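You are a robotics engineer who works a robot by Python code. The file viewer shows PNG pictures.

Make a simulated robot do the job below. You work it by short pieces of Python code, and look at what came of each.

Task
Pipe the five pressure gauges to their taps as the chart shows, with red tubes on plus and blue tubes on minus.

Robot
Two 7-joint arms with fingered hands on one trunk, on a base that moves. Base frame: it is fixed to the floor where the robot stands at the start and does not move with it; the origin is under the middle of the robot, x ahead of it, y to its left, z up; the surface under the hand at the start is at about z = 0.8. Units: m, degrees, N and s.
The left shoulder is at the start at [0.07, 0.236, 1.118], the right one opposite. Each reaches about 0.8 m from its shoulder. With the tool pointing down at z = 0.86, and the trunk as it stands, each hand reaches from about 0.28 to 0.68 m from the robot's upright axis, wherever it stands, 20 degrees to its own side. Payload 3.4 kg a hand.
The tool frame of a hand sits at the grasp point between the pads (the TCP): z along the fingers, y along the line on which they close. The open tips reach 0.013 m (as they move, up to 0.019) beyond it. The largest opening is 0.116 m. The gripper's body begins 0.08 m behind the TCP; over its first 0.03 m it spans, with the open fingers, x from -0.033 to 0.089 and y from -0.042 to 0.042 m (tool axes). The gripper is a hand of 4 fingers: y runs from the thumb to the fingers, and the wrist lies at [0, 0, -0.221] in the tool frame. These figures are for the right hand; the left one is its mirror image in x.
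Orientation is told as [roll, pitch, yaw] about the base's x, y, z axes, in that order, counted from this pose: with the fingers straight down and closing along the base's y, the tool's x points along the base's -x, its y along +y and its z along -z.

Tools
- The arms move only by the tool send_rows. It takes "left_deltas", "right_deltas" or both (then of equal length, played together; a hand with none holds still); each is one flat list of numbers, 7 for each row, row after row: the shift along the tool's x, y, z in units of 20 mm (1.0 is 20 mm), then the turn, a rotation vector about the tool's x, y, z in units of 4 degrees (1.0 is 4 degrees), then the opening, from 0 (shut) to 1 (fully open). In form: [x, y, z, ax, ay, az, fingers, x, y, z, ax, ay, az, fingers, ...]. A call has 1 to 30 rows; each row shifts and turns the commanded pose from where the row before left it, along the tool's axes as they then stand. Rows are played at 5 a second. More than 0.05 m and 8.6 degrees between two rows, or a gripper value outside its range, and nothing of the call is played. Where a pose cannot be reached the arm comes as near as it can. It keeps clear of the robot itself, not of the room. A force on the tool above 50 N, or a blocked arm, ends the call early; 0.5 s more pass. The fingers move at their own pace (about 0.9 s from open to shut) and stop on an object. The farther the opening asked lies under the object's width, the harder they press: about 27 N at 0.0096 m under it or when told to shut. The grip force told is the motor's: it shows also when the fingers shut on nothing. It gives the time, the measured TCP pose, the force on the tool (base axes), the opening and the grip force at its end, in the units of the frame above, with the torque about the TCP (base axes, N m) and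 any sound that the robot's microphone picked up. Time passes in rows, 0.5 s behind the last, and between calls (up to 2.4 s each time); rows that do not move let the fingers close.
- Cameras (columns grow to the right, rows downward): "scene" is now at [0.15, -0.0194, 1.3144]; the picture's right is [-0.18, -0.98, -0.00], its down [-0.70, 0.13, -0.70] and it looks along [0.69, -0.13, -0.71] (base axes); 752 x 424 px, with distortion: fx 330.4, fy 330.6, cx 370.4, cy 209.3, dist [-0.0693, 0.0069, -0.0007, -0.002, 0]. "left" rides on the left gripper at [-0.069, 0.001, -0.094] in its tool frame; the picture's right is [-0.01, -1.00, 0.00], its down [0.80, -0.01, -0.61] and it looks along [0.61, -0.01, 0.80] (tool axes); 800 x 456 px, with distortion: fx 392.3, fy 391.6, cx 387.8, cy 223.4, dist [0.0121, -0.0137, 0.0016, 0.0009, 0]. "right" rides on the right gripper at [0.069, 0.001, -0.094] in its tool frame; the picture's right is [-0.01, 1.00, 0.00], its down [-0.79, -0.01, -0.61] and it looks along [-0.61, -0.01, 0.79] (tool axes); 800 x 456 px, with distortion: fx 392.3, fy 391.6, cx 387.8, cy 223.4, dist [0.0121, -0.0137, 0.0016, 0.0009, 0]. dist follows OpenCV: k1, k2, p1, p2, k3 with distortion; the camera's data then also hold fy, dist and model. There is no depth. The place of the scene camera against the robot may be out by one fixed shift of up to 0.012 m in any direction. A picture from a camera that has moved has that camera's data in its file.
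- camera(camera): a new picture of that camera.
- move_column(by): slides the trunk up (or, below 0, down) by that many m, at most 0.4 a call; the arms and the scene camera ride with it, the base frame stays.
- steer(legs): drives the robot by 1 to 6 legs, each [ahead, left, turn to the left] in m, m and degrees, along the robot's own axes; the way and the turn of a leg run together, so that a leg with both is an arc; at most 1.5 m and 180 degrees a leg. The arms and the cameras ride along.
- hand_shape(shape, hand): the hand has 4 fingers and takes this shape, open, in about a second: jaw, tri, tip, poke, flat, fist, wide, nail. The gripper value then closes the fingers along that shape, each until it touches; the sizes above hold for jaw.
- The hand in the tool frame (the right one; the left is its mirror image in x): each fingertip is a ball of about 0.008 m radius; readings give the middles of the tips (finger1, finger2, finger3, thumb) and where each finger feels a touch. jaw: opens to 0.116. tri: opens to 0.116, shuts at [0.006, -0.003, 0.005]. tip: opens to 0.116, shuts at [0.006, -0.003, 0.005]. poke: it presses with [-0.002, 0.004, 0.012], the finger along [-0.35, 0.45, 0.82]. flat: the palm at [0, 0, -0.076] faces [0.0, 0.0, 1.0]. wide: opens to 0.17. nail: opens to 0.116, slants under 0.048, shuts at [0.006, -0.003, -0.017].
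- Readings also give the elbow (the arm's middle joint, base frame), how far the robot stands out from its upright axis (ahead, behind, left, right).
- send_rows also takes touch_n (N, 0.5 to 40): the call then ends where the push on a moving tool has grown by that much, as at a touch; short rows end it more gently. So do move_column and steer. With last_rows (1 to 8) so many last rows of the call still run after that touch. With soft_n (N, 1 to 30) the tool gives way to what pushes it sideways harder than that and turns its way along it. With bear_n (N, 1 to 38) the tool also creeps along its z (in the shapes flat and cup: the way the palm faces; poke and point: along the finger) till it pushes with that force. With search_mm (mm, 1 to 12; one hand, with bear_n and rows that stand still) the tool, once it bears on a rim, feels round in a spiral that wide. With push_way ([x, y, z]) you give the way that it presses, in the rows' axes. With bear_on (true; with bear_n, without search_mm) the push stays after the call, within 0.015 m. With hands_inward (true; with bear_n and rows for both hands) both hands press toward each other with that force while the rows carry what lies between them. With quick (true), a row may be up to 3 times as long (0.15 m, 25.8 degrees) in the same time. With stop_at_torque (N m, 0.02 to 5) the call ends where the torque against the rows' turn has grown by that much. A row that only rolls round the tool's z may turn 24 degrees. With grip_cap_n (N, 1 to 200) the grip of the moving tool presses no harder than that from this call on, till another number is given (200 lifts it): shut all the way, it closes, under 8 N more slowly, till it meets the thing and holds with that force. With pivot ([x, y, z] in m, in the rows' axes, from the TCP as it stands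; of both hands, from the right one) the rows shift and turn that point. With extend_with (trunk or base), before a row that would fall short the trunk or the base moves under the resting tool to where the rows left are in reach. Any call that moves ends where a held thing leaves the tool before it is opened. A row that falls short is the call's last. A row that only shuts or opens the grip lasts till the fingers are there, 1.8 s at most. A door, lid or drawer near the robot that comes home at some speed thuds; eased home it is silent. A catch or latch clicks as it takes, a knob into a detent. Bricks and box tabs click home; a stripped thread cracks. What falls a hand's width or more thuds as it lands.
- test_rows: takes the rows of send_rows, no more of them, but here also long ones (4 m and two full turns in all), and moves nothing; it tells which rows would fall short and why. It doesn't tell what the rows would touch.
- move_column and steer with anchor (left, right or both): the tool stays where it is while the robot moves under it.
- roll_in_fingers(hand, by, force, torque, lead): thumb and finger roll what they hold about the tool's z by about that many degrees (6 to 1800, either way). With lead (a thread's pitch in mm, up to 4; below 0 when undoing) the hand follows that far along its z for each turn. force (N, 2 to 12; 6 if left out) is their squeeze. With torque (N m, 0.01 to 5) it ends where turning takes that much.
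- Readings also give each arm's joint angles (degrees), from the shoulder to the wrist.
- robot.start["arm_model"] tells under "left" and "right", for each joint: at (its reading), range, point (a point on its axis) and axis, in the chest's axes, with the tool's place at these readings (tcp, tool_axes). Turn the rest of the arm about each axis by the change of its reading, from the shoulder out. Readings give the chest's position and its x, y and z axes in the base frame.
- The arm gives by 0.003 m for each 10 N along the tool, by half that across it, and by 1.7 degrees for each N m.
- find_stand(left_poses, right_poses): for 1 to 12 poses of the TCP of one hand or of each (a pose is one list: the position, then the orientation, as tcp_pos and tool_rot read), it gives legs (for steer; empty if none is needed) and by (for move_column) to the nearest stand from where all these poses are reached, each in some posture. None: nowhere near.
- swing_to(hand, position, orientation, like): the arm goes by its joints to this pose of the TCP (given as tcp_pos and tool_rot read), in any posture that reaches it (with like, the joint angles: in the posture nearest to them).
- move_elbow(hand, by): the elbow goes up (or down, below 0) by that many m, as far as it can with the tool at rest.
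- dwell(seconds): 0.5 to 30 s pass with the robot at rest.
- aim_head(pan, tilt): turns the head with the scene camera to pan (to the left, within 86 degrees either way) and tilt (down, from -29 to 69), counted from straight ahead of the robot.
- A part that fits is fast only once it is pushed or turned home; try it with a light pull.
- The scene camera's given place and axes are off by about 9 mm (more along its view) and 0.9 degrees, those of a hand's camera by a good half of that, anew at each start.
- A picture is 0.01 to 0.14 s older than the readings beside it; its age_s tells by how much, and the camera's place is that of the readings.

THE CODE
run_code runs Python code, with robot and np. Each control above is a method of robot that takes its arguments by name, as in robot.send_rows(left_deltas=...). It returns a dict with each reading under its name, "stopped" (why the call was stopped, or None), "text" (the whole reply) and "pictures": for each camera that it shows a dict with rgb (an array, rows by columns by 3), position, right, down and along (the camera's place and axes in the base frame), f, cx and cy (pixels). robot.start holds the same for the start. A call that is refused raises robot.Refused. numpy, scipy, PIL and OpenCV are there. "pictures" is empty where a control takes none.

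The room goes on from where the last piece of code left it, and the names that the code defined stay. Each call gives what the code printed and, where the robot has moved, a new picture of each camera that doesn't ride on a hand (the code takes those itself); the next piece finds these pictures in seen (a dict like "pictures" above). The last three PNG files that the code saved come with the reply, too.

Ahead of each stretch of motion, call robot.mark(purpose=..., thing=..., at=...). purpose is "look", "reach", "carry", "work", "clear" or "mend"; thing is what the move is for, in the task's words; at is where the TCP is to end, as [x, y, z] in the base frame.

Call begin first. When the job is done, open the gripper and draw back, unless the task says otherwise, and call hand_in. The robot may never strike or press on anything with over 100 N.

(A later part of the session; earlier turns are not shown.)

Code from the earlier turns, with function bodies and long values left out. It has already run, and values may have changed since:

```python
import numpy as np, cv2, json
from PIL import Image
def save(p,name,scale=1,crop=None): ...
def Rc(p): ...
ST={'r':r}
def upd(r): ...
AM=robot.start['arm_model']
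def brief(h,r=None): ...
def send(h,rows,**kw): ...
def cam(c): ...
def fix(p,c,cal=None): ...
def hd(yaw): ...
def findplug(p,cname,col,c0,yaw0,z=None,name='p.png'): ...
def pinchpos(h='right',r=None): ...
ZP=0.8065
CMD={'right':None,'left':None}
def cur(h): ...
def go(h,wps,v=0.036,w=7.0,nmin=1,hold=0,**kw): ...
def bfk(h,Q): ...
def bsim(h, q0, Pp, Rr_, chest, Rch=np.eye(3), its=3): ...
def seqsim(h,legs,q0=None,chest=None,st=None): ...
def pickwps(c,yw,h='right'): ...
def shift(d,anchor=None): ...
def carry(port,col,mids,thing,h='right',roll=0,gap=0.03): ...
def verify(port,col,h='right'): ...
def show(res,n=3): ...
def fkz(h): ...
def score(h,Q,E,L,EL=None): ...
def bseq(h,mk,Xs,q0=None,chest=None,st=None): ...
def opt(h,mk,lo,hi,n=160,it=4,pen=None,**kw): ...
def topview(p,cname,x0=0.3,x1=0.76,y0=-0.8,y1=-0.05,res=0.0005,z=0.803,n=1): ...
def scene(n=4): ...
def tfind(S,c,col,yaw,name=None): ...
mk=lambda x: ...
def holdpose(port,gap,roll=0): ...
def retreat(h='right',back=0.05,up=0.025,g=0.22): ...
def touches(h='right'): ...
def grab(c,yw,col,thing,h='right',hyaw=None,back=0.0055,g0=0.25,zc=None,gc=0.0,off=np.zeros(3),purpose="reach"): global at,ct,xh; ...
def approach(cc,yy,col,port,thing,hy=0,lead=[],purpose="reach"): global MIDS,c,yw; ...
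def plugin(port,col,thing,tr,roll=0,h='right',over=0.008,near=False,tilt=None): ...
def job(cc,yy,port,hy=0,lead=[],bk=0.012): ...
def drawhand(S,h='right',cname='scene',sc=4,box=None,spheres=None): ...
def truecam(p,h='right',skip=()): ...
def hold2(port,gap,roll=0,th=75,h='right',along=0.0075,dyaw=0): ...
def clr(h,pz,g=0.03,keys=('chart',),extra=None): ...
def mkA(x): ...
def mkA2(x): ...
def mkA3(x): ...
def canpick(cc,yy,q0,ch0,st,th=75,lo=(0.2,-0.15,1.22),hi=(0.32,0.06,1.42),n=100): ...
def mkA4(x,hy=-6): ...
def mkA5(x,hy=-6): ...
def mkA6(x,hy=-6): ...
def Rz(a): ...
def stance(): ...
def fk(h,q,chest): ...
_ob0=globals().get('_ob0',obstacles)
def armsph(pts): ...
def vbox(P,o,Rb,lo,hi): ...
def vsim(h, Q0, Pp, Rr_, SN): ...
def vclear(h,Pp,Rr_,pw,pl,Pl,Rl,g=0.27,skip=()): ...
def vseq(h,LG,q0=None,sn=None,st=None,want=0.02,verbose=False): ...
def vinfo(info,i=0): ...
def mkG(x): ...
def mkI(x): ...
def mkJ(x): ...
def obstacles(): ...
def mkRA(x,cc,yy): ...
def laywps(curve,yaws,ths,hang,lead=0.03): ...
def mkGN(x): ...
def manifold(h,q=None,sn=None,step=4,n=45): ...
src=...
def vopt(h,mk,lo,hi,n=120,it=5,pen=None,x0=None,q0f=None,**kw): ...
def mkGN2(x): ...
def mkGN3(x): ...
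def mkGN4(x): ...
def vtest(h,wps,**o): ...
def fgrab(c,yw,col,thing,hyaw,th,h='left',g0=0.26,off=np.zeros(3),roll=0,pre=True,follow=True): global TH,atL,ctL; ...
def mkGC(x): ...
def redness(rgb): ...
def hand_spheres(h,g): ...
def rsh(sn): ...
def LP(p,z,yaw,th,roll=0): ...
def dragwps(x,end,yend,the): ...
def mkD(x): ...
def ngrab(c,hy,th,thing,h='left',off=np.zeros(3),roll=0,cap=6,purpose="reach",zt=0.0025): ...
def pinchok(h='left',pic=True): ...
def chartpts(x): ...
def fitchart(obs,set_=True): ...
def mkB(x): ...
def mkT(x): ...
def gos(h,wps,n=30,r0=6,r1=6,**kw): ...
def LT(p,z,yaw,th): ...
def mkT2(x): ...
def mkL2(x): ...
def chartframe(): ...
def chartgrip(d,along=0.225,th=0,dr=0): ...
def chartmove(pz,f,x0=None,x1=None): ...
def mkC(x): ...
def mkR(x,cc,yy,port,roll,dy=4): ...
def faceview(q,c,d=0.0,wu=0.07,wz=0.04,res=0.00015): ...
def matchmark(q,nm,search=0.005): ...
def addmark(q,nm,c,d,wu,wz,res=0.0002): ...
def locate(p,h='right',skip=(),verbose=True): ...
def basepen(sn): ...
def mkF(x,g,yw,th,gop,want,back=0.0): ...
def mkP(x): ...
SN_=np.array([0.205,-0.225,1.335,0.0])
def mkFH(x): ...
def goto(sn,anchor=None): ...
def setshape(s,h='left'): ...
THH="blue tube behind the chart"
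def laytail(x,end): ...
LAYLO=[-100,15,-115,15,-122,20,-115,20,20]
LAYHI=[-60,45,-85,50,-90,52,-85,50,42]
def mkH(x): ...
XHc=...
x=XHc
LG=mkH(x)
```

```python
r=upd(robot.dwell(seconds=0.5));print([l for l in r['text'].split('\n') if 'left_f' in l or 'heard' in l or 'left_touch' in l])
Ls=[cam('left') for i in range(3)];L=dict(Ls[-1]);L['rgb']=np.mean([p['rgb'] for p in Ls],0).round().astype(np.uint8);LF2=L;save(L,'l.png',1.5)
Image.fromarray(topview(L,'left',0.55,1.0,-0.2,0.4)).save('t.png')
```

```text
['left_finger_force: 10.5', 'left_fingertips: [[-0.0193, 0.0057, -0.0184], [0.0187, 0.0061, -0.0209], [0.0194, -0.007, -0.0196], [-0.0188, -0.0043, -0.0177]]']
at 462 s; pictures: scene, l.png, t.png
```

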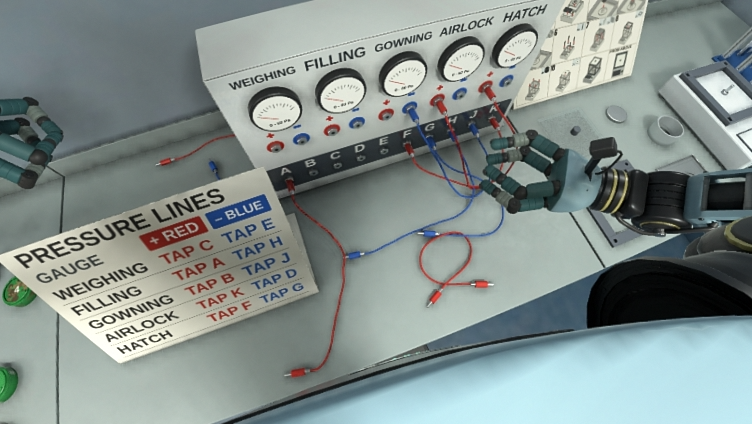

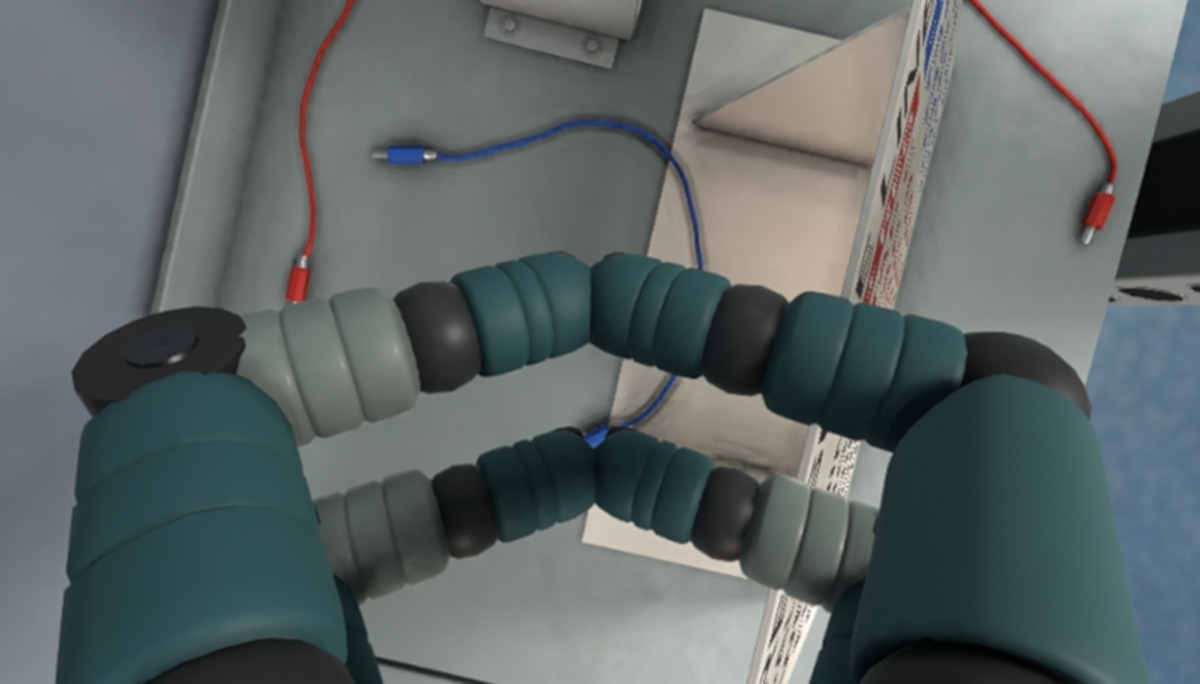

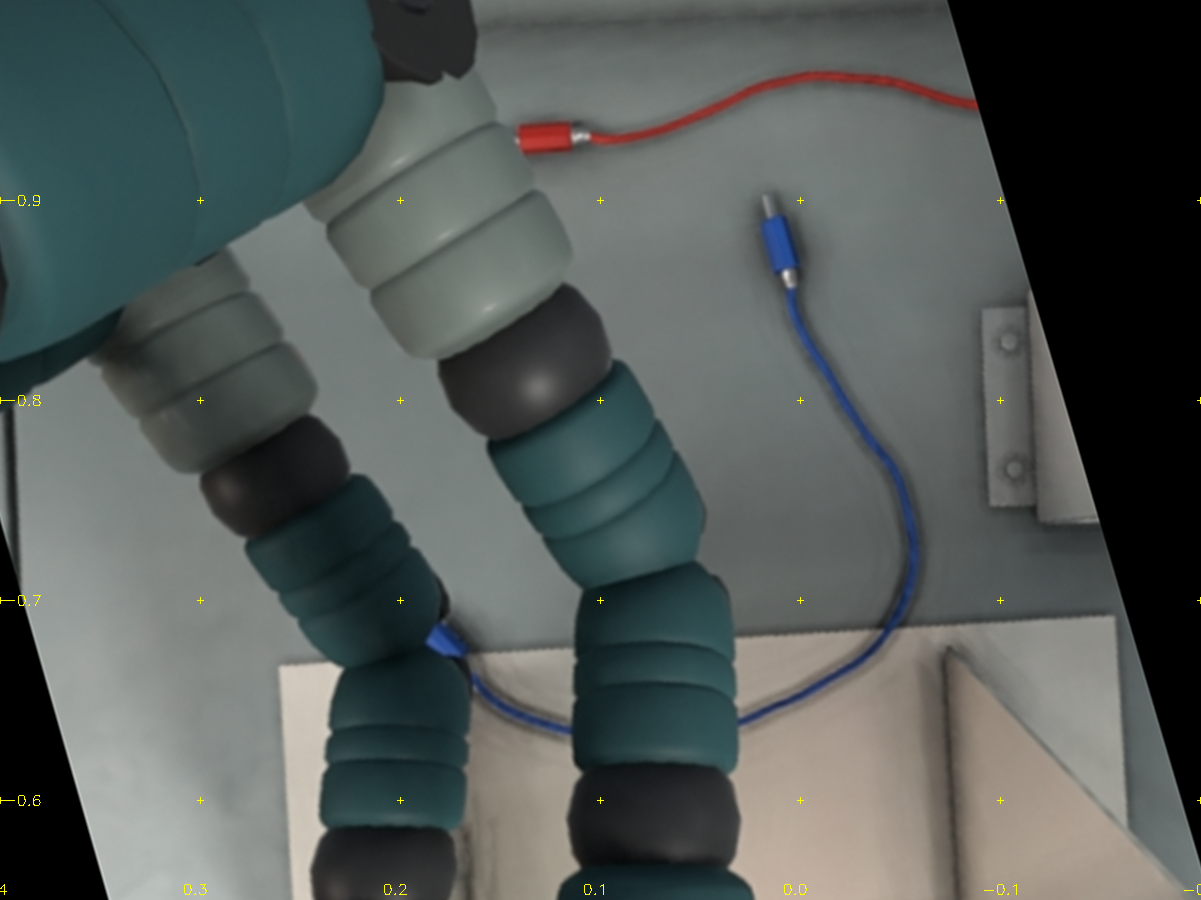

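```python
robot.mark(purpose="mend",thing=THH,at=[0.70,0.20,0.82])
setshape('jaw')
Ls=[cam('left') for i in range(3)];L=dict(Ls[-1]);L['rgb']=np.mean([p['rgb'] for p in Ls],0).round().astype(np.uint8);LF2=L;save(L,'l.png',1.5);q=fix(L,'left')
c,yw=findplug(L,'left','b',np.array([0.683,0.182,ZP]),45,z=ZP+0.002)
cf,yf=findplug(L,'left','b',np.array([0.878,0.01,ZP]),13,name=None)
Image.fromarray(topview(L,'left',0.55,1.0,-0.2,0.4)).save('t.png')
```

```text
plug [0.6805 0.1777 0.8085] 44.8 fill 0.97
plug [0.8762 0.0107 0.8065] 16.5 fill 0.95
at 463 s; pictures: scene, l.png, p.png, t.png
```

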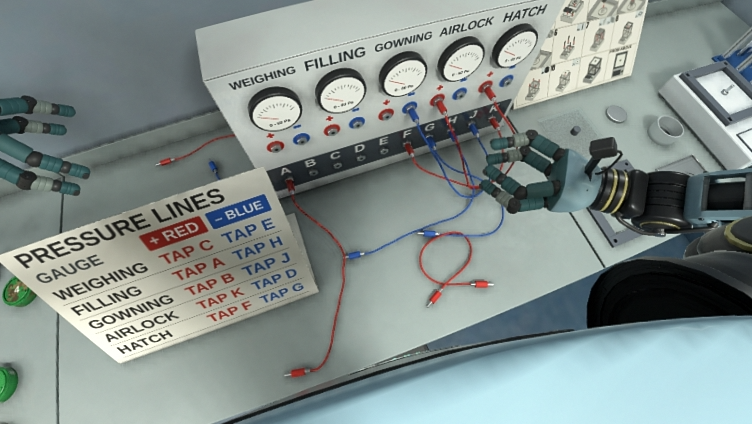

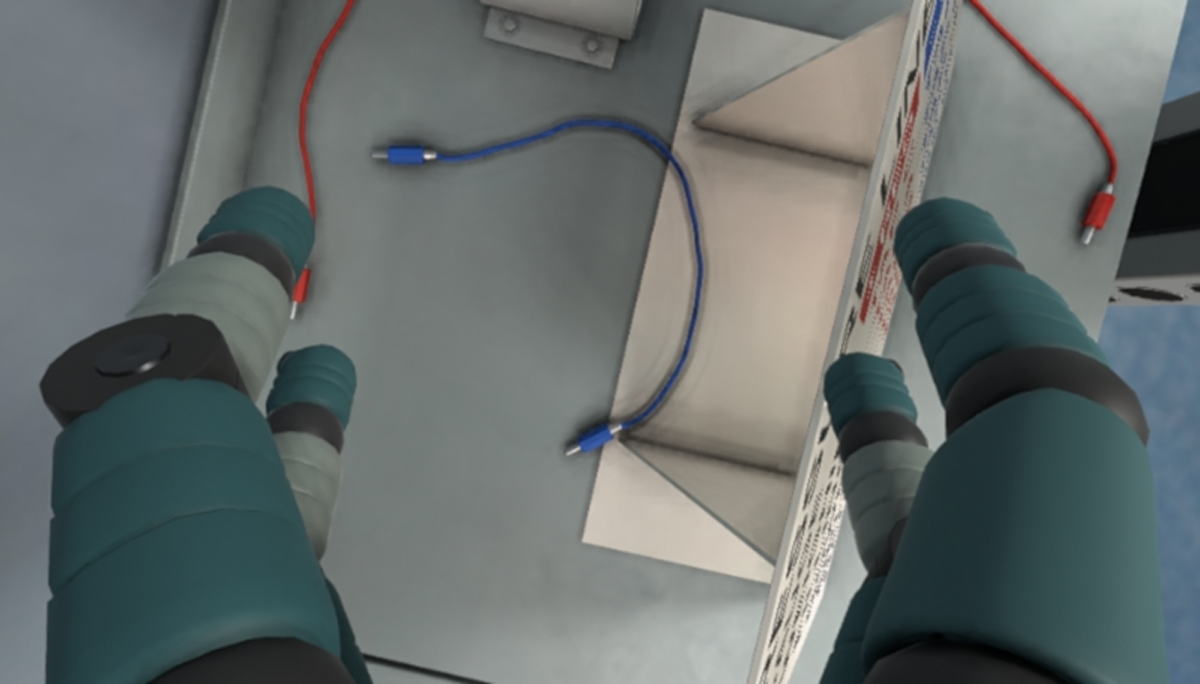

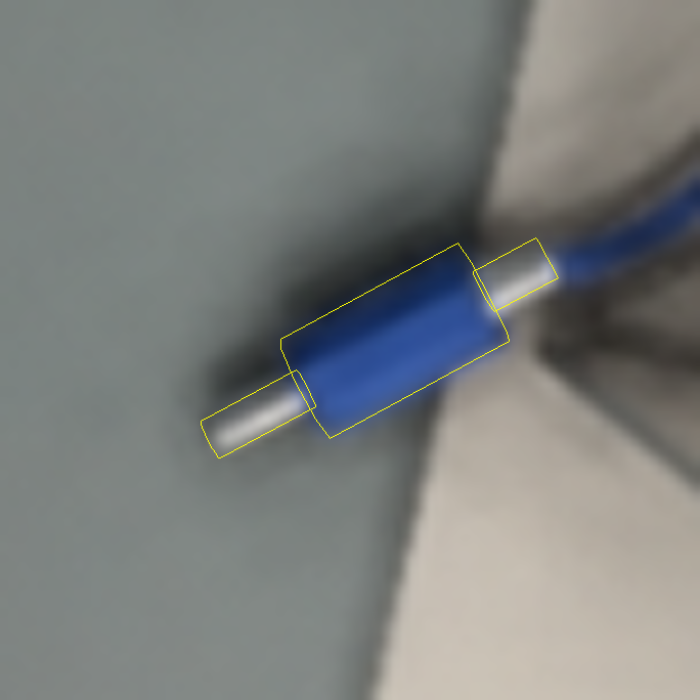

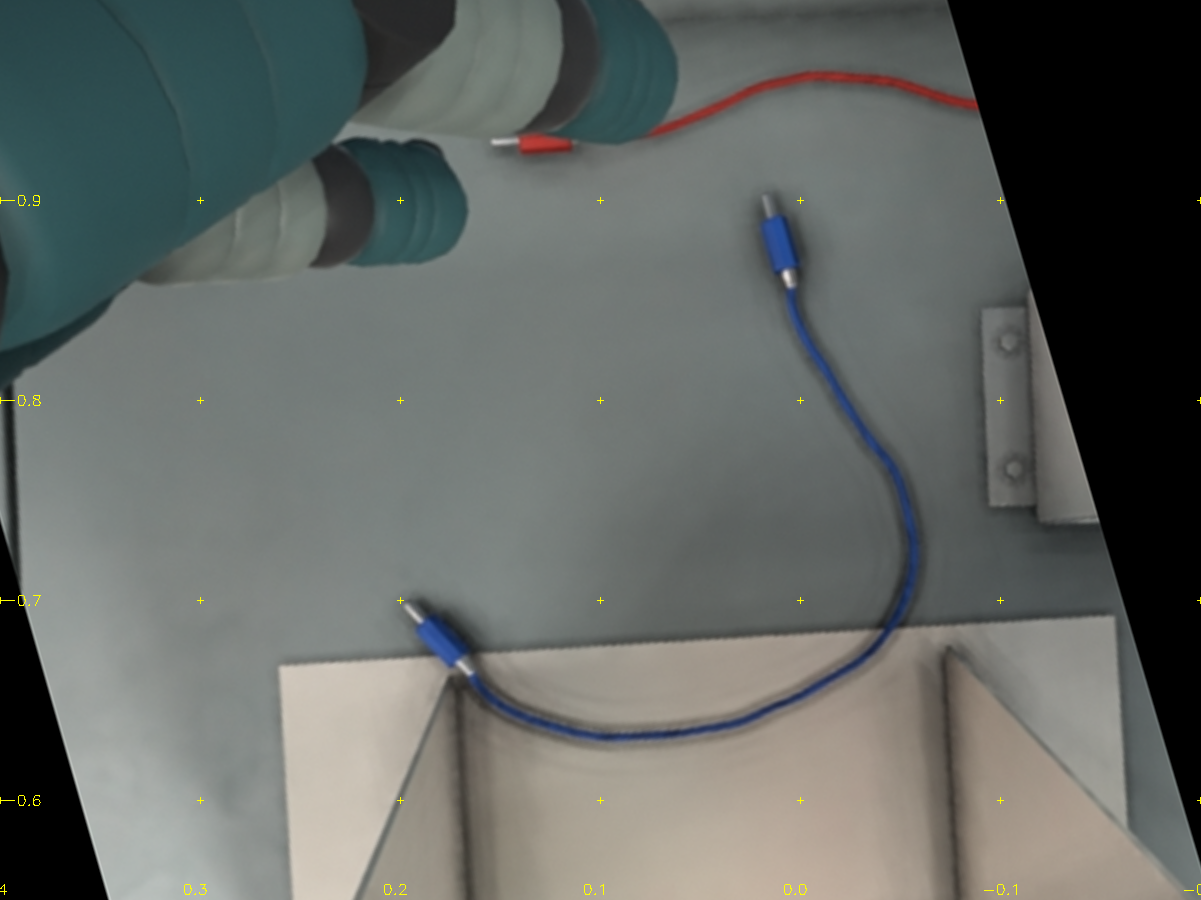

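```python
def obstacles():
    ob=_ob0();o,Rb=ob['panel'][:2]
    ob['wall']=(o,Rb,np.array([.276,-2,.7]),np.array([.6,2,2.5]));ob['upstand']=(o,Rb,np.array([.267,-2,.7]),np.array([.3,2,.861]))
    ob['panel']=(o,Rb,np.array([.006,-.548,.8]),np.array([.127,.053,1.168]))
    a,Rb2=ob['chartbase'][:2]
    for nm,e0 in (('gusR',.085),('gusL',.335)):
        for k,(d0,d1,z0,zt) in enumerate([(.04,.18,0,.045),(.06,.168,.045,.09),(.09,.156,.09,.15),(.11,.142,.15,.22)]): ob[nm+str(k)]=(a,Rb2,np.array([e0-.002,d0,z0]),np.array([e0+.002,d1,zt]))
    return ob
def mkF2(x,g,yw,th,gop=0.26,want=0.015):
    hy=yw+x[9];return [('to',x[:4]),('rows',[LP((x[4],x[5]),x[6],x[7],x[8]),LP(g[:2]+0.01*hd(hy)[:2],ZP+0.06,hy,th-4),LP(g[:2],ZP+0.02,hy,th),LP(g,ZP+0.0015,hy,th)],{'want':want,'g':gop})]
for th in (62,74):
    print(th);XH=vopt('left',lambda x:mkF2(x,cf-0.004*hd(yf),yf,th),[0.22,-0.25,1.15,-30,0.80,0.0,1.0,-40,25,-9],[0.34,0.04,1.33,0,0.9,0.12,1.15,10,60,3],pen=lambda x:900*basepen(x)+15*(x[0]-0.2),n=110,it=6)
    if th==62: XH62=XH
```

```text
62
score -28.2 x [0.308, -0.154, 1.329, -22.661, 0.817, 0.101, 1.026, -22.766, 57.32, -6.566]
  marg 8 err 0.0000 spd 16 len 18 [53, 44, -124, 86, -12, -75, -124] {'table': 0.035, 'chart': -0.015, 'gus': 0.015}
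74
score -75.4 x [0.295, -0.196, 1.275, -20.59, 0.865, 0.038, 1.008, -39.481, 57.518, -8.435]
  marg 1 err 0.0000 spd 13 len 17 [53, 51, -123, 91, -26, -82, -124] {'panel': 0.015, 'table': 0.012, 'chart': -0.045, 'gus': 0.003}
at 463 s; pictures: none, as the robot has not moved
```

```python
def mkS(x):
    ths=x[4];G=np.array([x[5],x[6],ZP]);yg=x[7];hy=yf+x[8]
    return [('to',x[:4]),('rows',[LP((x[9],x[10]),x[11],x[12],x[13]),LP(cf,ZP+0.06,hy,ths),LP(cf,ZP+0.002,hy,ths)],{'want':0.02}),
      ('rows',[LP(cf[:2]+[-0.003,0.01],ZP+0.012,hy+4,ths),LP((cf[:2]+G[:2])/2+[0.02,0],ZP+0.014,(hy+yg)/2,x[14]),LP(G,ZP+0.004,yg,x[15])],{'want':0.02}),
      ('rows',[LP(G,ZP+0.04,yg-6,x[15]),LP(G,ZP+0.09,(2*yg-180)/2,x[16]),LP(G,ZP+0.06,yg-175,55),LP(G,ZP+0.002,yg-180,66)],{'want':0.02})]
XS=vopt('left',mkS,[0.2,-0.2,1.18,-25,25,0.74,0.2,105,-6,0.78,0.02,1.0,-45,20,10,15,0],[0.31,0.02,1.33,0,42,0.82,0.33,135,6,0.87,0.12,1.14,0,45,40,35,35],pen=lambda x:900*basepen(x)+15*np.linalg.norm(x[:3]-SN_[:3]),n=120,it=6)
```

```text
score -40.8 x [0.31, -0.064, 1.299, -21.308, 25.781, 0.758, 0.278, 116.162, -1.631, 0.87, 0.06, 1.106, -9.952, 20.199, 25.389, 21.61, 2.482]
  marg 18 err 0.0000 spd 9 len 20 [41, 43, -73, 86, -151, 67, 0] {'chart': 0.002}
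  marg 18 err 0.0000 spd 5 len 14 [14, 75, -53, 94, -119, 74, 71] {'chart': 0.005}
  marg 22 err 0.0000 spd 25 len 28 [5, 71, -80, 52, -147, -71, -65] {'table': 0.028}
at 463 s; pictures: none, as the robot has not moved
```

```python
MF=manifold('left',n=70);I0=int(np.argmin([np.abs(q_-ST['r']['left_joint angles']).max() for q_,e_ in MF]));print(I0,len(MF),[([int(v) for v in MF[i][0]],MF[i][1].round(2)) for i in range(0,len(MF),10)])
loS=[0.2,-0.2,1.18,-25,22,0.74,0.2,105,-6,0.78,0.02,1.0,-45,15,10,12,0,0];hiS=[0.31,0.02,1.34,0,42,0.82,0.33,135,6,0.87,0.12,1.14,0,45,40,35,45,len(MF)-1]
XS2=vopt('left',mkS,loS,hiS,pen=lambda x:900*basepen(x)+15*np.linalg.norm(x[:3]-SN_[:3]),n=130,it=7,q0f=lambda x:MF[int(x[17])][0],x0=np.r_[XS,I0]);print(MF[int(XS2[17])])
```

```text
32 54 [([129, 64, -144, 89, -38, 59, -164], array([0.39, 0.26, 1.4 ])), ([108, 70, -115, 89, -52, 66, -156], array([0.38, 0.27, 1.36])), ([84, 72, -85, 89, -61, 72, -152], array([0.38, 0.27, 1.33])), ([61, 69, -55, 89, -70, 78, -149], array([0.38, 0.27, 1.29])), ([41, 60, -26, 89, -82, 89, -146], array([0.39, 0.25, 1.24])), ([34, 42, -3, 89, -101, 106, -147], array([0.41, 0.2 , 1.18]))]
score -8.1 x [0.299, -0.071, 1.263, -21.979, 30.11, 0.745, 0.272, 125.919, -0.256, 0.861, 0.065, 1.059, -19.068, 15.325, 25.081, 17.345, 3.662, 21.247]
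  marg 25 err 0.0000 spd 12 len 18 [64, 48, -101, 93, -144, 65, 16] {}
  marg 26 err 0.0000 spd 4 len 15 [50, 86, -92, 101, -106, 66, 79] {'chart': 0.03}
  marg 21 err 0.0000 spd 18 len 28 [38, 83, -124, 73, -123, -68, -77] {'table': 0.028, 'chart': 0.023}
(array([  82.5146,   72.368 ,  -82.7296,   89.9051,  -62.136 ,   72.7581, -152.373 ]), array([0.381 , 0.2714, 1.3231]))
at 463 s; pictures: none, as the robot has not moved
```

```python
qS=[38,83,-124,73,-123,-68,-77];GS=np.array([XS2[5],XS2[6],ZP]);stS=LP(GS,ZP+0.002,XS2[7]-180,66)
HANG=np.array([0.10,0,0])
def mkH(x,end=(0.42,-0.10)):
    return [('rows',[LP((x[0],x[1]),x[19],x[2],x[3])],{'g':0.08}),('to',SN_),
      ('rows',[LT((0.745,0.03),1.25,x[4],x[5]),LT((0.735,0.02),1.30,x[4],x[5]),LT((0.73,0.015),1.355,x[4],x[5])],{'g':0.08}),
      ('rows',[LT((0.695,-0.10),1.365,x[6],x[7]),LT((0.685,-0.21),1.36,(x[6]+x[8])/2,(x[7]+x[9])/2),LT((0.678,-0.32),1.295,x[8],x[9])],{'g':0.08}),
      ('rows',[LT((0.675,-0.322),1.272,x[8],x[9])]+laytail(x[10:19],end),{'g':0.2,'want':0.012})]
loH=[0.76,0.22,-70,40,-75,35,-80,35,-80,35,-100,30,-115,30,-122,35,-115,40,50,1.0];hiH=[0.86,0.33,-30,70,-25,75,-25,75,-45,75,-60,75,-85,75,-85,75,-85,75,70,1.12]
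XHc=vopt('left',mkH,loH,hiH,n=120,it=6,q0=qS,sn=XS2[:4],st=stS)
```

```text
score -166.7 x [0.805, 0.225, -30.782, 59.938, -28.493, 58.485, -60.081, 38.494, -54.953, 53.364, -77.267, 52.689, -115.0, 64.556, -108.313, 70.703, -85.004, 64.005, 50.0, 1.0]
  marg 16 err 0.0000 spd 11 len 5 [53, 125, -98, 127, -117, -13, -72] {}
  marg 6 err 0.0001 spd 11 len 10 [65, 105, -35, 130, -67, 50, -85] {}
  marg 13 err 0.0000 spd 11 len 11 [75, 38, -52, 130, -109, 73, -57] {}
  marg 0 err 0.0505 spd 17 len 19 [-23, 50, -33, 107, -90, 38, -172] {'chart': 0.027}
at 463 s; pictures: none, as the robot has not moved
```

```python
def velbow(h,Q,dz,steps=14):
    Q=Q.copy();x0,R0,pts,_=bfk(h,Q);z1=pts[:,3,2]+dz;rg=np.array(AM[h]['range'])
    for k in range(steps):
        x,R,pts,axs=bfk(h,Q);J=np.concatenate([np.cross(axs,x[:,None]-pts),0.2*axs],2).transpose(0,2,1);v=np.linalg.svd(J)[2][:,-1]
        gz=(np.cross(axs[:,:3],pts[:,3:4]-pts[:,:3])[...,2]*v[:,:3]).sum(1);s=np.clip((z1-pts[:,3,2])/np.where(abs(gz)<1e-3,1e-3,gz),-.14,.14)
        Q=bsim(h,np.clip(Q+np.degrees(v*s[:,None]),rg[:,0]+3,rg[:,1]-3),x0[:,None],R0[:,None],np.zeros(3),its=2)[0][:,0]
    return Q
src2=src.replace("        if kind=='to':","        if kind=='elbow':\n            dz=np.array([l[j][1] for l in LG]);dz=np.where(abs(dz)<0.012,0,dz);Q=velbow(h,Q,dz);Lt+=(dz!=0)*5;continue\n        if kind=='to':");exec(src2)
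def mkH2(x,end=(0.42,-0.10)):
    L=mkH(x,end);return L[:2]+[('elbow',x[20])]+L[2:]
loH=[0.76,0.22,-70,35,-75,30,-80,30,-80,28,-100,28,-115,28,-122,30,-115,30,38,0.98,-0.02];hiH=[0.88,0.33,-25,70,-20,70,-25,70,-45,70,-60,70,-85,70,-85,70,-85,70,68,1.12,0.13]
XHc=vopt('left',mkH2,loH,hiH,n=140,it=7,q0=qS,sn=XS2[:4],st=stS)
```

```text
score -20.7 x [0.845, 0.31, -50.753, 70.0, -20.626, 62.499, -64.113, 63.748, -76.533, 49.708, -81.598, 28.371, -111.629, 64.167, -89.938, 63.467, -88.513, 54.083, 43.22, 1.061, 0.041]
  marg 13 err 0.0000 spd 6 len 7 [44, 117, -88, 90, -156, -57, -33] {}
  marg 0 err 0.0010 spd 16 len 11 [55, 116, -27, 139, -75, 37, -68] {}
  marg 7 err 0.0000 spd 13 len 12 [80, 41, -57, 111, -80, 68, -97] {}
  marg 7 err 0.0000 spd 13 len 21 [16, 64, -82, 111, -99, 17, -154] {'chart': 0.029}
at 463 s; pictures: none, as the robot has not moved
```

```python
src3=src2.replace("        if kind=='to':","""        if kind=='anch':
            S2=np.array([l[j][1] for l in LG],float);Pp=np.array([s[0] for s in STs])[:,None];Rr_=np.array([s[1] for s in STs])[:,None];m=np.full(N,99.);e_=np.zeros(N);C={}
            up=(S2[:,2]>SN[:,2])[:,None];mid=np.where(up,SN*[1,1,0,1]+S2*[0,0,1,0],S2*[1,1,0,1]+SN*[0,0,1,0])
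            for Sx in [SN+(mid-SN)*f for f in (.2,.4,.6,.8,1)]+[mid+(S2-mid)*f for f in (.2,.4,.6,.8,1)]:
                Qp,E,pl,pw,Pl,Rl=vsim(h,Q,Pp,Rr_,Sx);Q=Qp[:,-1];m=np.minimum(m,score(h,np.concatenate([Qp,Qp],1),E,np.ones(N))[0].min(1));e_=np.maximum(e_,E[:,0])
                for k,v in vclear(h,Pp,Rr_,pw,pl,Pl,Rl,0.1).items(): C[k]=np.minimum(C.get(k,9),v[:,0])
            pen+=sum(np.maximum(want-v,0) for v in C.values());mg=np.minimum(mg,m);er=np.maximum(er,e_);L=(np.linalg.norm((S2-SN)[:,:2],axis=1)+abs(S2-SN)[:,2])/0.036;Lt+=L;SN=S2;info.append((m,e_,0*m,L,Q,C));continue
        if kind=='to':""");exec(src3)
def mkH3(x,end=(0.42,-0.10)):
    L=mkH(x,end);return [L[0],('anch',SN_),('elbow',x[20])]+L[2:]
loH=[0.70,0.12,-70,35,-75,30,-80,30,-80,28,-100,28,-115,28,-122,30,-115,30,38,1.05,-0.02];hiH=[0.80,0.28,-25,70,-20,70,-25,70,-45,70,-60,70,-85,70,-85,70,-85,70,68,1.2,0.13]
XHc=vopt('left',mkH3,loH,hiH,n=140,it=7,q0=qS,sn=XS2[:4],st=stS)
```

```text
score -12.0 x [0.799, 0.172, -28.088, 44.453, -73.953, 53.188, -46.596, 42.904, -79.552, 53.489, -86.761, 51.843, -89.254, 49.93, -107.185, 32.933, -105.754, 44.146, 40.641, 1.056, -0.002]
  marg 3 err 0.0000 spd 15 len 7 [28, 135, -59, 140, -118, 5, -43] {'chart': 0.033}
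  marg 4 err 0.0008 spd 0 len 7 [28, 59, -22, 82, -98, 54, -118] {}
  marg 7 err 0.0000 spd 8 len 9 [69, 56, -19, 74, -68, 107, -136] {}
  marg 11 err 0.0000 spd 15 len 10 [65, 33, -40, 109, -87, 77, -102] {}
  marg 7 err 0.0000 spd 13 len 17 [9, 63, -74, 113, -111, 22, -145] {'chart': 0.03}
at 463 s; pictures: none, as the robot has not moved
```

```python
def mkH4(x,end=(0.42,-0.10)):
    L=mkH(x,end);return [L[0],('elbow',x[20])]+L[2:]
def endstate(h,L,**kw):
    sc,info=vseq(h,[L],**kw);return info[-1][4][0]
RES={}
for S_ in ([0.25,-0.12,1.30,-12],[0.24,-0.08,1.27,-8],[0.28,-0.12,1.34,-15]):
    print('=====',S_);l_=list(loS);h_=list(hiS);l_[:4]=np.array(S_)-1e-4;h_[:4]=np.array(S_)+1e-4;l_[4]=18
    x1=vopt('left',mkS,l_,h_,n=100,it=5,q0f=lambda x:MF[int(x[17])][0],x0=np.r_[S_,XS2[4:]])
    q1=endstate('left',mkS(x1),q0=MF[int(x1[17])][0]);st1=LP(x1[5:7],ZP+0.002,x1[7]-180,66)
    l2=[0.74,0.15]+loH[2:19]+[0.95,-0.06];h2=[0.88,0.3]+hiH[2:19]+[1.15,0.12]
    x2=vopt('left',mkH4,l2,h2,n=110,it=5,q0=q1,sn=S_,st=st1);RES[tuple(S_)]=(x1,x2)
```

```text
===== [0.25, -0.12, 1.3, -12]
score -22.8 x [0.25, -0.12, 1.3, -12.0, 30.711, 0.795, 0.258, 135.0, 1.3, 0.854, 0.082, 1.063, -20.751, 15.0, 21.931, 19.065, 16.523, 14.747]
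  marg 29 err 0.0000 spd 14 len 17 [74, 25, -123, 64, -128, 45, 10] {'chart': 0.024}
  marg 29 err 0.0000 spd 3 len 16 [65, 46, -106, 45, -89, 69, 60] {'chart': 0.028}
  marg 20 err 0.0004 spd 31 len 27 [43, 56, -123, 37, -123, -64, -55] {'table': 0.028, 'chart': 0.004}
score -184.9 x [0.77, 0.15, -32.873, 56.934, -34.315, 43.385, -33.561, 60.921, -59.368, 28.0, -71.64, 56.657, -114.417, 52.079, -95.139, 61.623, -89.555, 56.099, 65.452, 0.973, -0.01]
  marg 20 err 0.0030 spd 31 len 5 [96, 100, -132, 116, -109, 2, -89] {'chart': -0.026}
  marg 0 err 0.0328 spd 9 len 11 [124, 88, -67, 131, -68, 91, -61] {'chart': 0.014}
  marg 0 err 0.0229 spd 9 len 9 [118, 24, -80, 106, -76, 80, -50] {}
  marg 0 err 0.0300 spd 40 len 21 [-2, 60, -78, 110, -161, -14, -97] {'chart': 0.021, 'self': -0.008}
===== [0.24, -0.08, 1.27, -8]
score -24.0 x [0.24, -0.08, 1.27, -8.0, 18.451, 0.82, 0.249, 134.63, 5.009, 0.868, 0.035, 1.017, -30.684, 24.777, 12.787, 15.922, 18.449, 13.384]
  marg 24 err 0.0000 spd 12 len 16 [76, 7, -127, 37, -86, 47, -19] {'chart': 0.019}
  marg 23 err 0.0000 spd 5 len 16 [75, 29, -126, 34, -69, 68, 56] {'chart': 0.027}
  marg 10 err 0.0000 spd 22 len 27 [50, 57, -109, 49, -141, -48, -50] {'table': 0.028, 'chart': 0.008}
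score -12.8 x [0.832, 0.211, -25.0, 62.896, -53.304, 52.798, -53.891, 66.159, -80.0, 28.0, -99.616, 63.505, -93.213, 53.073, -113.167, 41.827, -106.933, 56.021, 63.393, 1.021, -0.006]
  marg 28 err 0.0019 spd 19 len 6 [66, 90, -90, 111, -141, 7, -44] {'chart': 0.024}
  marg 9 err 0.0002 spd 19 len 11 [92, 81, -42, 119, -63, 79, -86] {}
  marg 8 err 0.0000 spd 12 len 10 [107, 10, -67, 81, -78, 88, -84] {}
  marg 5 err 0.0000 spd 18 len 19 [8, 56, -84, 117, -147, 0, -107] {'chart': 0.022}
===== [0.28, -0.12, 1.34, -15]
score -12.5 x [0.28, -0.12, 1.34, -15.0, 24.248, 0.752, 0.276, 135.0, -2.9, 0.852, 0.074, 1.065, -11.902, 15.197, 18.159, 19.394, 0.0, 20.269]
  marg 35 err 0.0000 spd 9 len 18 [60, 34, -104, 65, -133, 46, -2] {}
  marg 35 err 0.0000 spd 4 len 17 [46, 62, -88, 66, -102, 65, 69] {'chart': 0.031}
  marg 29 err 0.0002 spd 38 len 29 [21, 56, -107, 31, -122, -72, -61] {'table': 0.028, 'chart': 0.02}
score -144.5 x [0.838, 0.178, -29.52, 48.291, -36.669, 30.0, -69.024, 41.645, -65.077, 54.942, -89.347, 55.035, -107.245, 54.468, -121.456, 68.246, -91.08, 67.989, 60.865, 1.0, -0.041]
  marg 27 err 0.0015 spd 37 len 6 [19, 97, -58, 109, -135, 3, -49] {'chart': 0.022}
  marg 0 err 0.0410 spd 8 len 11 [114, 89, -59, 134, -62, 101, -59] {}
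  marg 2 err 0.0000 spd 13 len 11 [106, 48, -80, 141, -108, 57, -33] {}
  marg 0 err 0.0001 spd 23 len 18 [4, 55, -93, 104, -121, -18, -136] {'chart': 0.023}
at 463 s; pictures: none, as the robot has not moved
```

```python
src4=src3.replace("m=Mg[:,(2 if not info else 0):].min(1);","Mg=np.minimum(Mg,Qp[...,5]*J6S+2) if J6S else Mg;m=Mg[:,(2 if not info else 0):].min(1);");exec(src4);J6S=1
def mkS(x):
    ths=x[4];G=np.array([x[5],x[6],ZP]);yg=x[7];hy=yf+x[8]
    return [('to',x[:4]),('rows',[LP((x[9],x[10]),x[11],x[12],x[13]),LP(cf,ZP+0.06,hy,ths),LP(cf,ZP+0.002,hy,ths)],{'want':0.015}),
      ('rows',[LP(cf[:2]+[-0.003,0.01],ZP+0.012,hy+4,ths),LP((cf[:2]+G[:2])/2+[0.01,0],ZP+0.014,(hy+yg)/2,x[14]),LP(G,ZP+0.004,yg,x[15])],{'want':0.015}),
      ('rows',[LP(G,ZP+0.04,yg-6,x[15]),LP(G,ZP+0.07,(2*yg-180)/2,x[16]),LP(G,ZP+0.06,yg-170,45),LP(G,ZP+0.002,yg-180,62)],{'want':0.015})]
loS=[0.26,-0.1,1.13,-25,15,0.78,0.1,95,-6,0.8,0.02,0.98,-45,10,10,10,-10,0];hiS=[0.335,0.03,1.25,0,35,0.87,0.24,125,6,0.88,0.12,1.1,0,40,35,30,25,len(MF)-1]
XS3=vopt('left',mkS,loS,hiS,pen=lambda x:900*basepen(x)+(1.5 if abs(x[17]-I0)>3 else 0),n=130,it=7,q0f=lambda x:MF[I0 if abs(x[17]-I0)<=3 else int(x[17])][0]);print(MF[int(XS3[17])])
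```

```text
score -17.4 x [0.287, 0.009, 1.133, -22.551, 21.654, 0.812, 0.224, 116.37, 3.789, 0.817, 0.113, 1.025, -36.338, 19.319, 22.107, 24.024, 5.097, 7.756]
  marg 18 err 0.0000 spd 12 len 18 [107, 30, -134, 91, -98, 59, 15] {'chart': 0.031}
  marg 8 err 0.0000 spd 6 len 13 [116, 57, -144, 98, -82, 80, 81] {'chart': 0.035}
  marg 7 err 0.0000 spd 15 len 28 [143, 138, -145, 104, -71, 58, -164] {'chart': 0.02}
(array([ 115.7753,   69.6717, -124.3343,   89.9132,  -48.8711,   64.5179, -158.4462]), array([0.384 , 0.2677, 1.3703]))
at 463 s; pictures: none, as the robot has not moved
```

```python
import inspect,time
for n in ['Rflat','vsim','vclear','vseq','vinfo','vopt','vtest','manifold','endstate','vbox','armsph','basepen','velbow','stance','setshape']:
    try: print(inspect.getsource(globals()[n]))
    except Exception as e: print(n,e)
S=scene();save(S,'s.png',2);save(cam('left'),'l.png',1.5)
```

```text
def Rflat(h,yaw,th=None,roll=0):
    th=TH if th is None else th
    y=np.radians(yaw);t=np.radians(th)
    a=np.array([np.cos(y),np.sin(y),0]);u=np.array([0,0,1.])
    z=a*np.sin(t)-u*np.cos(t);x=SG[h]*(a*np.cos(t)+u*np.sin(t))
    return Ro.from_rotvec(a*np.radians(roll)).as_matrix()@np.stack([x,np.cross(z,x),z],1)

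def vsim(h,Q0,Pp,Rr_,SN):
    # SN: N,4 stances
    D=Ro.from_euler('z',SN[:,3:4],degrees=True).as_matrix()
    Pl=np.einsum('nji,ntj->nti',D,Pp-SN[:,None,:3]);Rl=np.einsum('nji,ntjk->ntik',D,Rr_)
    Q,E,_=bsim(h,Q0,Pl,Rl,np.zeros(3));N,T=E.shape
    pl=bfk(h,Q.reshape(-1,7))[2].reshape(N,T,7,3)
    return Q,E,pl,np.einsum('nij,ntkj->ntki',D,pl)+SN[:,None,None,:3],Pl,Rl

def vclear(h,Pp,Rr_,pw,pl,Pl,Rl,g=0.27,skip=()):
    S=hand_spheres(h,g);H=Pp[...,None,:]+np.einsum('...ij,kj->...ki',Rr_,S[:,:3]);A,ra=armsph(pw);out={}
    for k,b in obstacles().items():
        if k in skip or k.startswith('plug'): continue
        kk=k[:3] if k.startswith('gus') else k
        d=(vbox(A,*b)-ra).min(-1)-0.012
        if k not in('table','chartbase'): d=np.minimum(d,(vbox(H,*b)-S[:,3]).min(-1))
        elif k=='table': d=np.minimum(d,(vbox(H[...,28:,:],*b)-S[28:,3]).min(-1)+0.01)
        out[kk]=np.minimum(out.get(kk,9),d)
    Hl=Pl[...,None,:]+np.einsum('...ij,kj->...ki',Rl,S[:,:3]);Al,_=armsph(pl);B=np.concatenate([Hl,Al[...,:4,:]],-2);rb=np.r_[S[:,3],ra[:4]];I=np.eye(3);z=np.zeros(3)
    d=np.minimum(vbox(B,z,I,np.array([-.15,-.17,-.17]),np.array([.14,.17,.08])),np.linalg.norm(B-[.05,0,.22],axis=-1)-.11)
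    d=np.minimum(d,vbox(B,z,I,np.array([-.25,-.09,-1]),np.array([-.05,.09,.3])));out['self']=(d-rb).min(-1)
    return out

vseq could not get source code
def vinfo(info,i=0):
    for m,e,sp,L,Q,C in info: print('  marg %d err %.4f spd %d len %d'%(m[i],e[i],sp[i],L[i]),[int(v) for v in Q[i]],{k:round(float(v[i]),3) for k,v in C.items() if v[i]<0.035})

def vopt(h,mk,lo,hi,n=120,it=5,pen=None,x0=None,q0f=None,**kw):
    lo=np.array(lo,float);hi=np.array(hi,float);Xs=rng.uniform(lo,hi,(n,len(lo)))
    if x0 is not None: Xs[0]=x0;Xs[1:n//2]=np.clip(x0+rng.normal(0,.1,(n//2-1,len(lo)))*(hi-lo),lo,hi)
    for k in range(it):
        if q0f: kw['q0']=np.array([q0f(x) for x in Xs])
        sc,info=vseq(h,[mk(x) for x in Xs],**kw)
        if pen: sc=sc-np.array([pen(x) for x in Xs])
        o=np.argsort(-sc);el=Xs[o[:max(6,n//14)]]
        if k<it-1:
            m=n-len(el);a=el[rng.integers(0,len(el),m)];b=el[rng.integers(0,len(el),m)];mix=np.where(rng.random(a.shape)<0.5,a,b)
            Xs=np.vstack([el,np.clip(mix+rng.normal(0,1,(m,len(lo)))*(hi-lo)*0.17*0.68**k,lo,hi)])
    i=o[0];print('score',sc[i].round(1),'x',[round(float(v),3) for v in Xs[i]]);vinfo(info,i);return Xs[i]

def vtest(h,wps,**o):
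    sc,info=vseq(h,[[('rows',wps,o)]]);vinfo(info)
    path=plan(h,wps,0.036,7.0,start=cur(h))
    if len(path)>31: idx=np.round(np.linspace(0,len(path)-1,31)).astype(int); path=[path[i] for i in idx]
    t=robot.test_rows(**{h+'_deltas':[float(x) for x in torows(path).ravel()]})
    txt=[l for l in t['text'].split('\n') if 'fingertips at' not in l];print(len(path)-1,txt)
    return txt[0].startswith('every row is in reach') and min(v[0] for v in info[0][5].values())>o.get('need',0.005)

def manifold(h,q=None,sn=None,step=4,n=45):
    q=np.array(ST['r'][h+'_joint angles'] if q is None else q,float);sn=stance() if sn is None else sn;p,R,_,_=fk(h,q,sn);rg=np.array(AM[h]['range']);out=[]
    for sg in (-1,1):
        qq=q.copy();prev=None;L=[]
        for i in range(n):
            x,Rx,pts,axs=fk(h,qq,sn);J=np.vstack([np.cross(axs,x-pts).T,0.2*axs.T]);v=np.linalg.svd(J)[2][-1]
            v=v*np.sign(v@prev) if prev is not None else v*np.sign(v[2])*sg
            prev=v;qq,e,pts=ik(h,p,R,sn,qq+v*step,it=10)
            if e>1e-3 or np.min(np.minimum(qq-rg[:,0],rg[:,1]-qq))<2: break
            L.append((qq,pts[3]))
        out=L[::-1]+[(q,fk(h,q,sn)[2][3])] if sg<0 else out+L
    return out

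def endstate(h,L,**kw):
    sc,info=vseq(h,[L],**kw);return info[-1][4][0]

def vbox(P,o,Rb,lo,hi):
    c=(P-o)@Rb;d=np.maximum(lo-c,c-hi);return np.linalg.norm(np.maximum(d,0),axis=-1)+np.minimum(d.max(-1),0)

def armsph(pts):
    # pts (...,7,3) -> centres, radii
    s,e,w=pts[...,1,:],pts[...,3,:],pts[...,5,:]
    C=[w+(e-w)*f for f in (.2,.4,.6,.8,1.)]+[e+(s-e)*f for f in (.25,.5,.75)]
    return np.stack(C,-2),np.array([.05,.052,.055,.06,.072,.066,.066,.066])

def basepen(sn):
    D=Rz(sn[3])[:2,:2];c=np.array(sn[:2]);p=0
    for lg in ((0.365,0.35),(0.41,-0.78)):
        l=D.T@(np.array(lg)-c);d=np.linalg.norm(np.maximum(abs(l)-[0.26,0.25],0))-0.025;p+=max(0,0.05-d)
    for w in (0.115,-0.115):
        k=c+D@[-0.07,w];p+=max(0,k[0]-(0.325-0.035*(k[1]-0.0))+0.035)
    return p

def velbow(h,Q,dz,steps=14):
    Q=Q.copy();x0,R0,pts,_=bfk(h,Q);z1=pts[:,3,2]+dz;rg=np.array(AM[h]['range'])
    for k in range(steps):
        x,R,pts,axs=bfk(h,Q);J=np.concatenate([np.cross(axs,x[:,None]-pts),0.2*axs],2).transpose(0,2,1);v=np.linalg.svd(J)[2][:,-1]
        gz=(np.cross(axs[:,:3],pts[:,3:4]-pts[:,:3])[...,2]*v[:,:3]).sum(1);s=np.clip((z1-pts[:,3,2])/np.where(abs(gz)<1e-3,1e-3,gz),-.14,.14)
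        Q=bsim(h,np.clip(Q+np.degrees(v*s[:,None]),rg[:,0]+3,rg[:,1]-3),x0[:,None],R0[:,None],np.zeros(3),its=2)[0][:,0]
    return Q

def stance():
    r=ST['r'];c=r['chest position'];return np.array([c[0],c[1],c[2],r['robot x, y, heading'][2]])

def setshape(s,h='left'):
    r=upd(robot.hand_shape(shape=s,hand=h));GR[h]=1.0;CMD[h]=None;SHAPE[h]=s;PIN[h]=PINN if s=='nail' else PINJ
at 463 s; pictures: s.png, l.png
```

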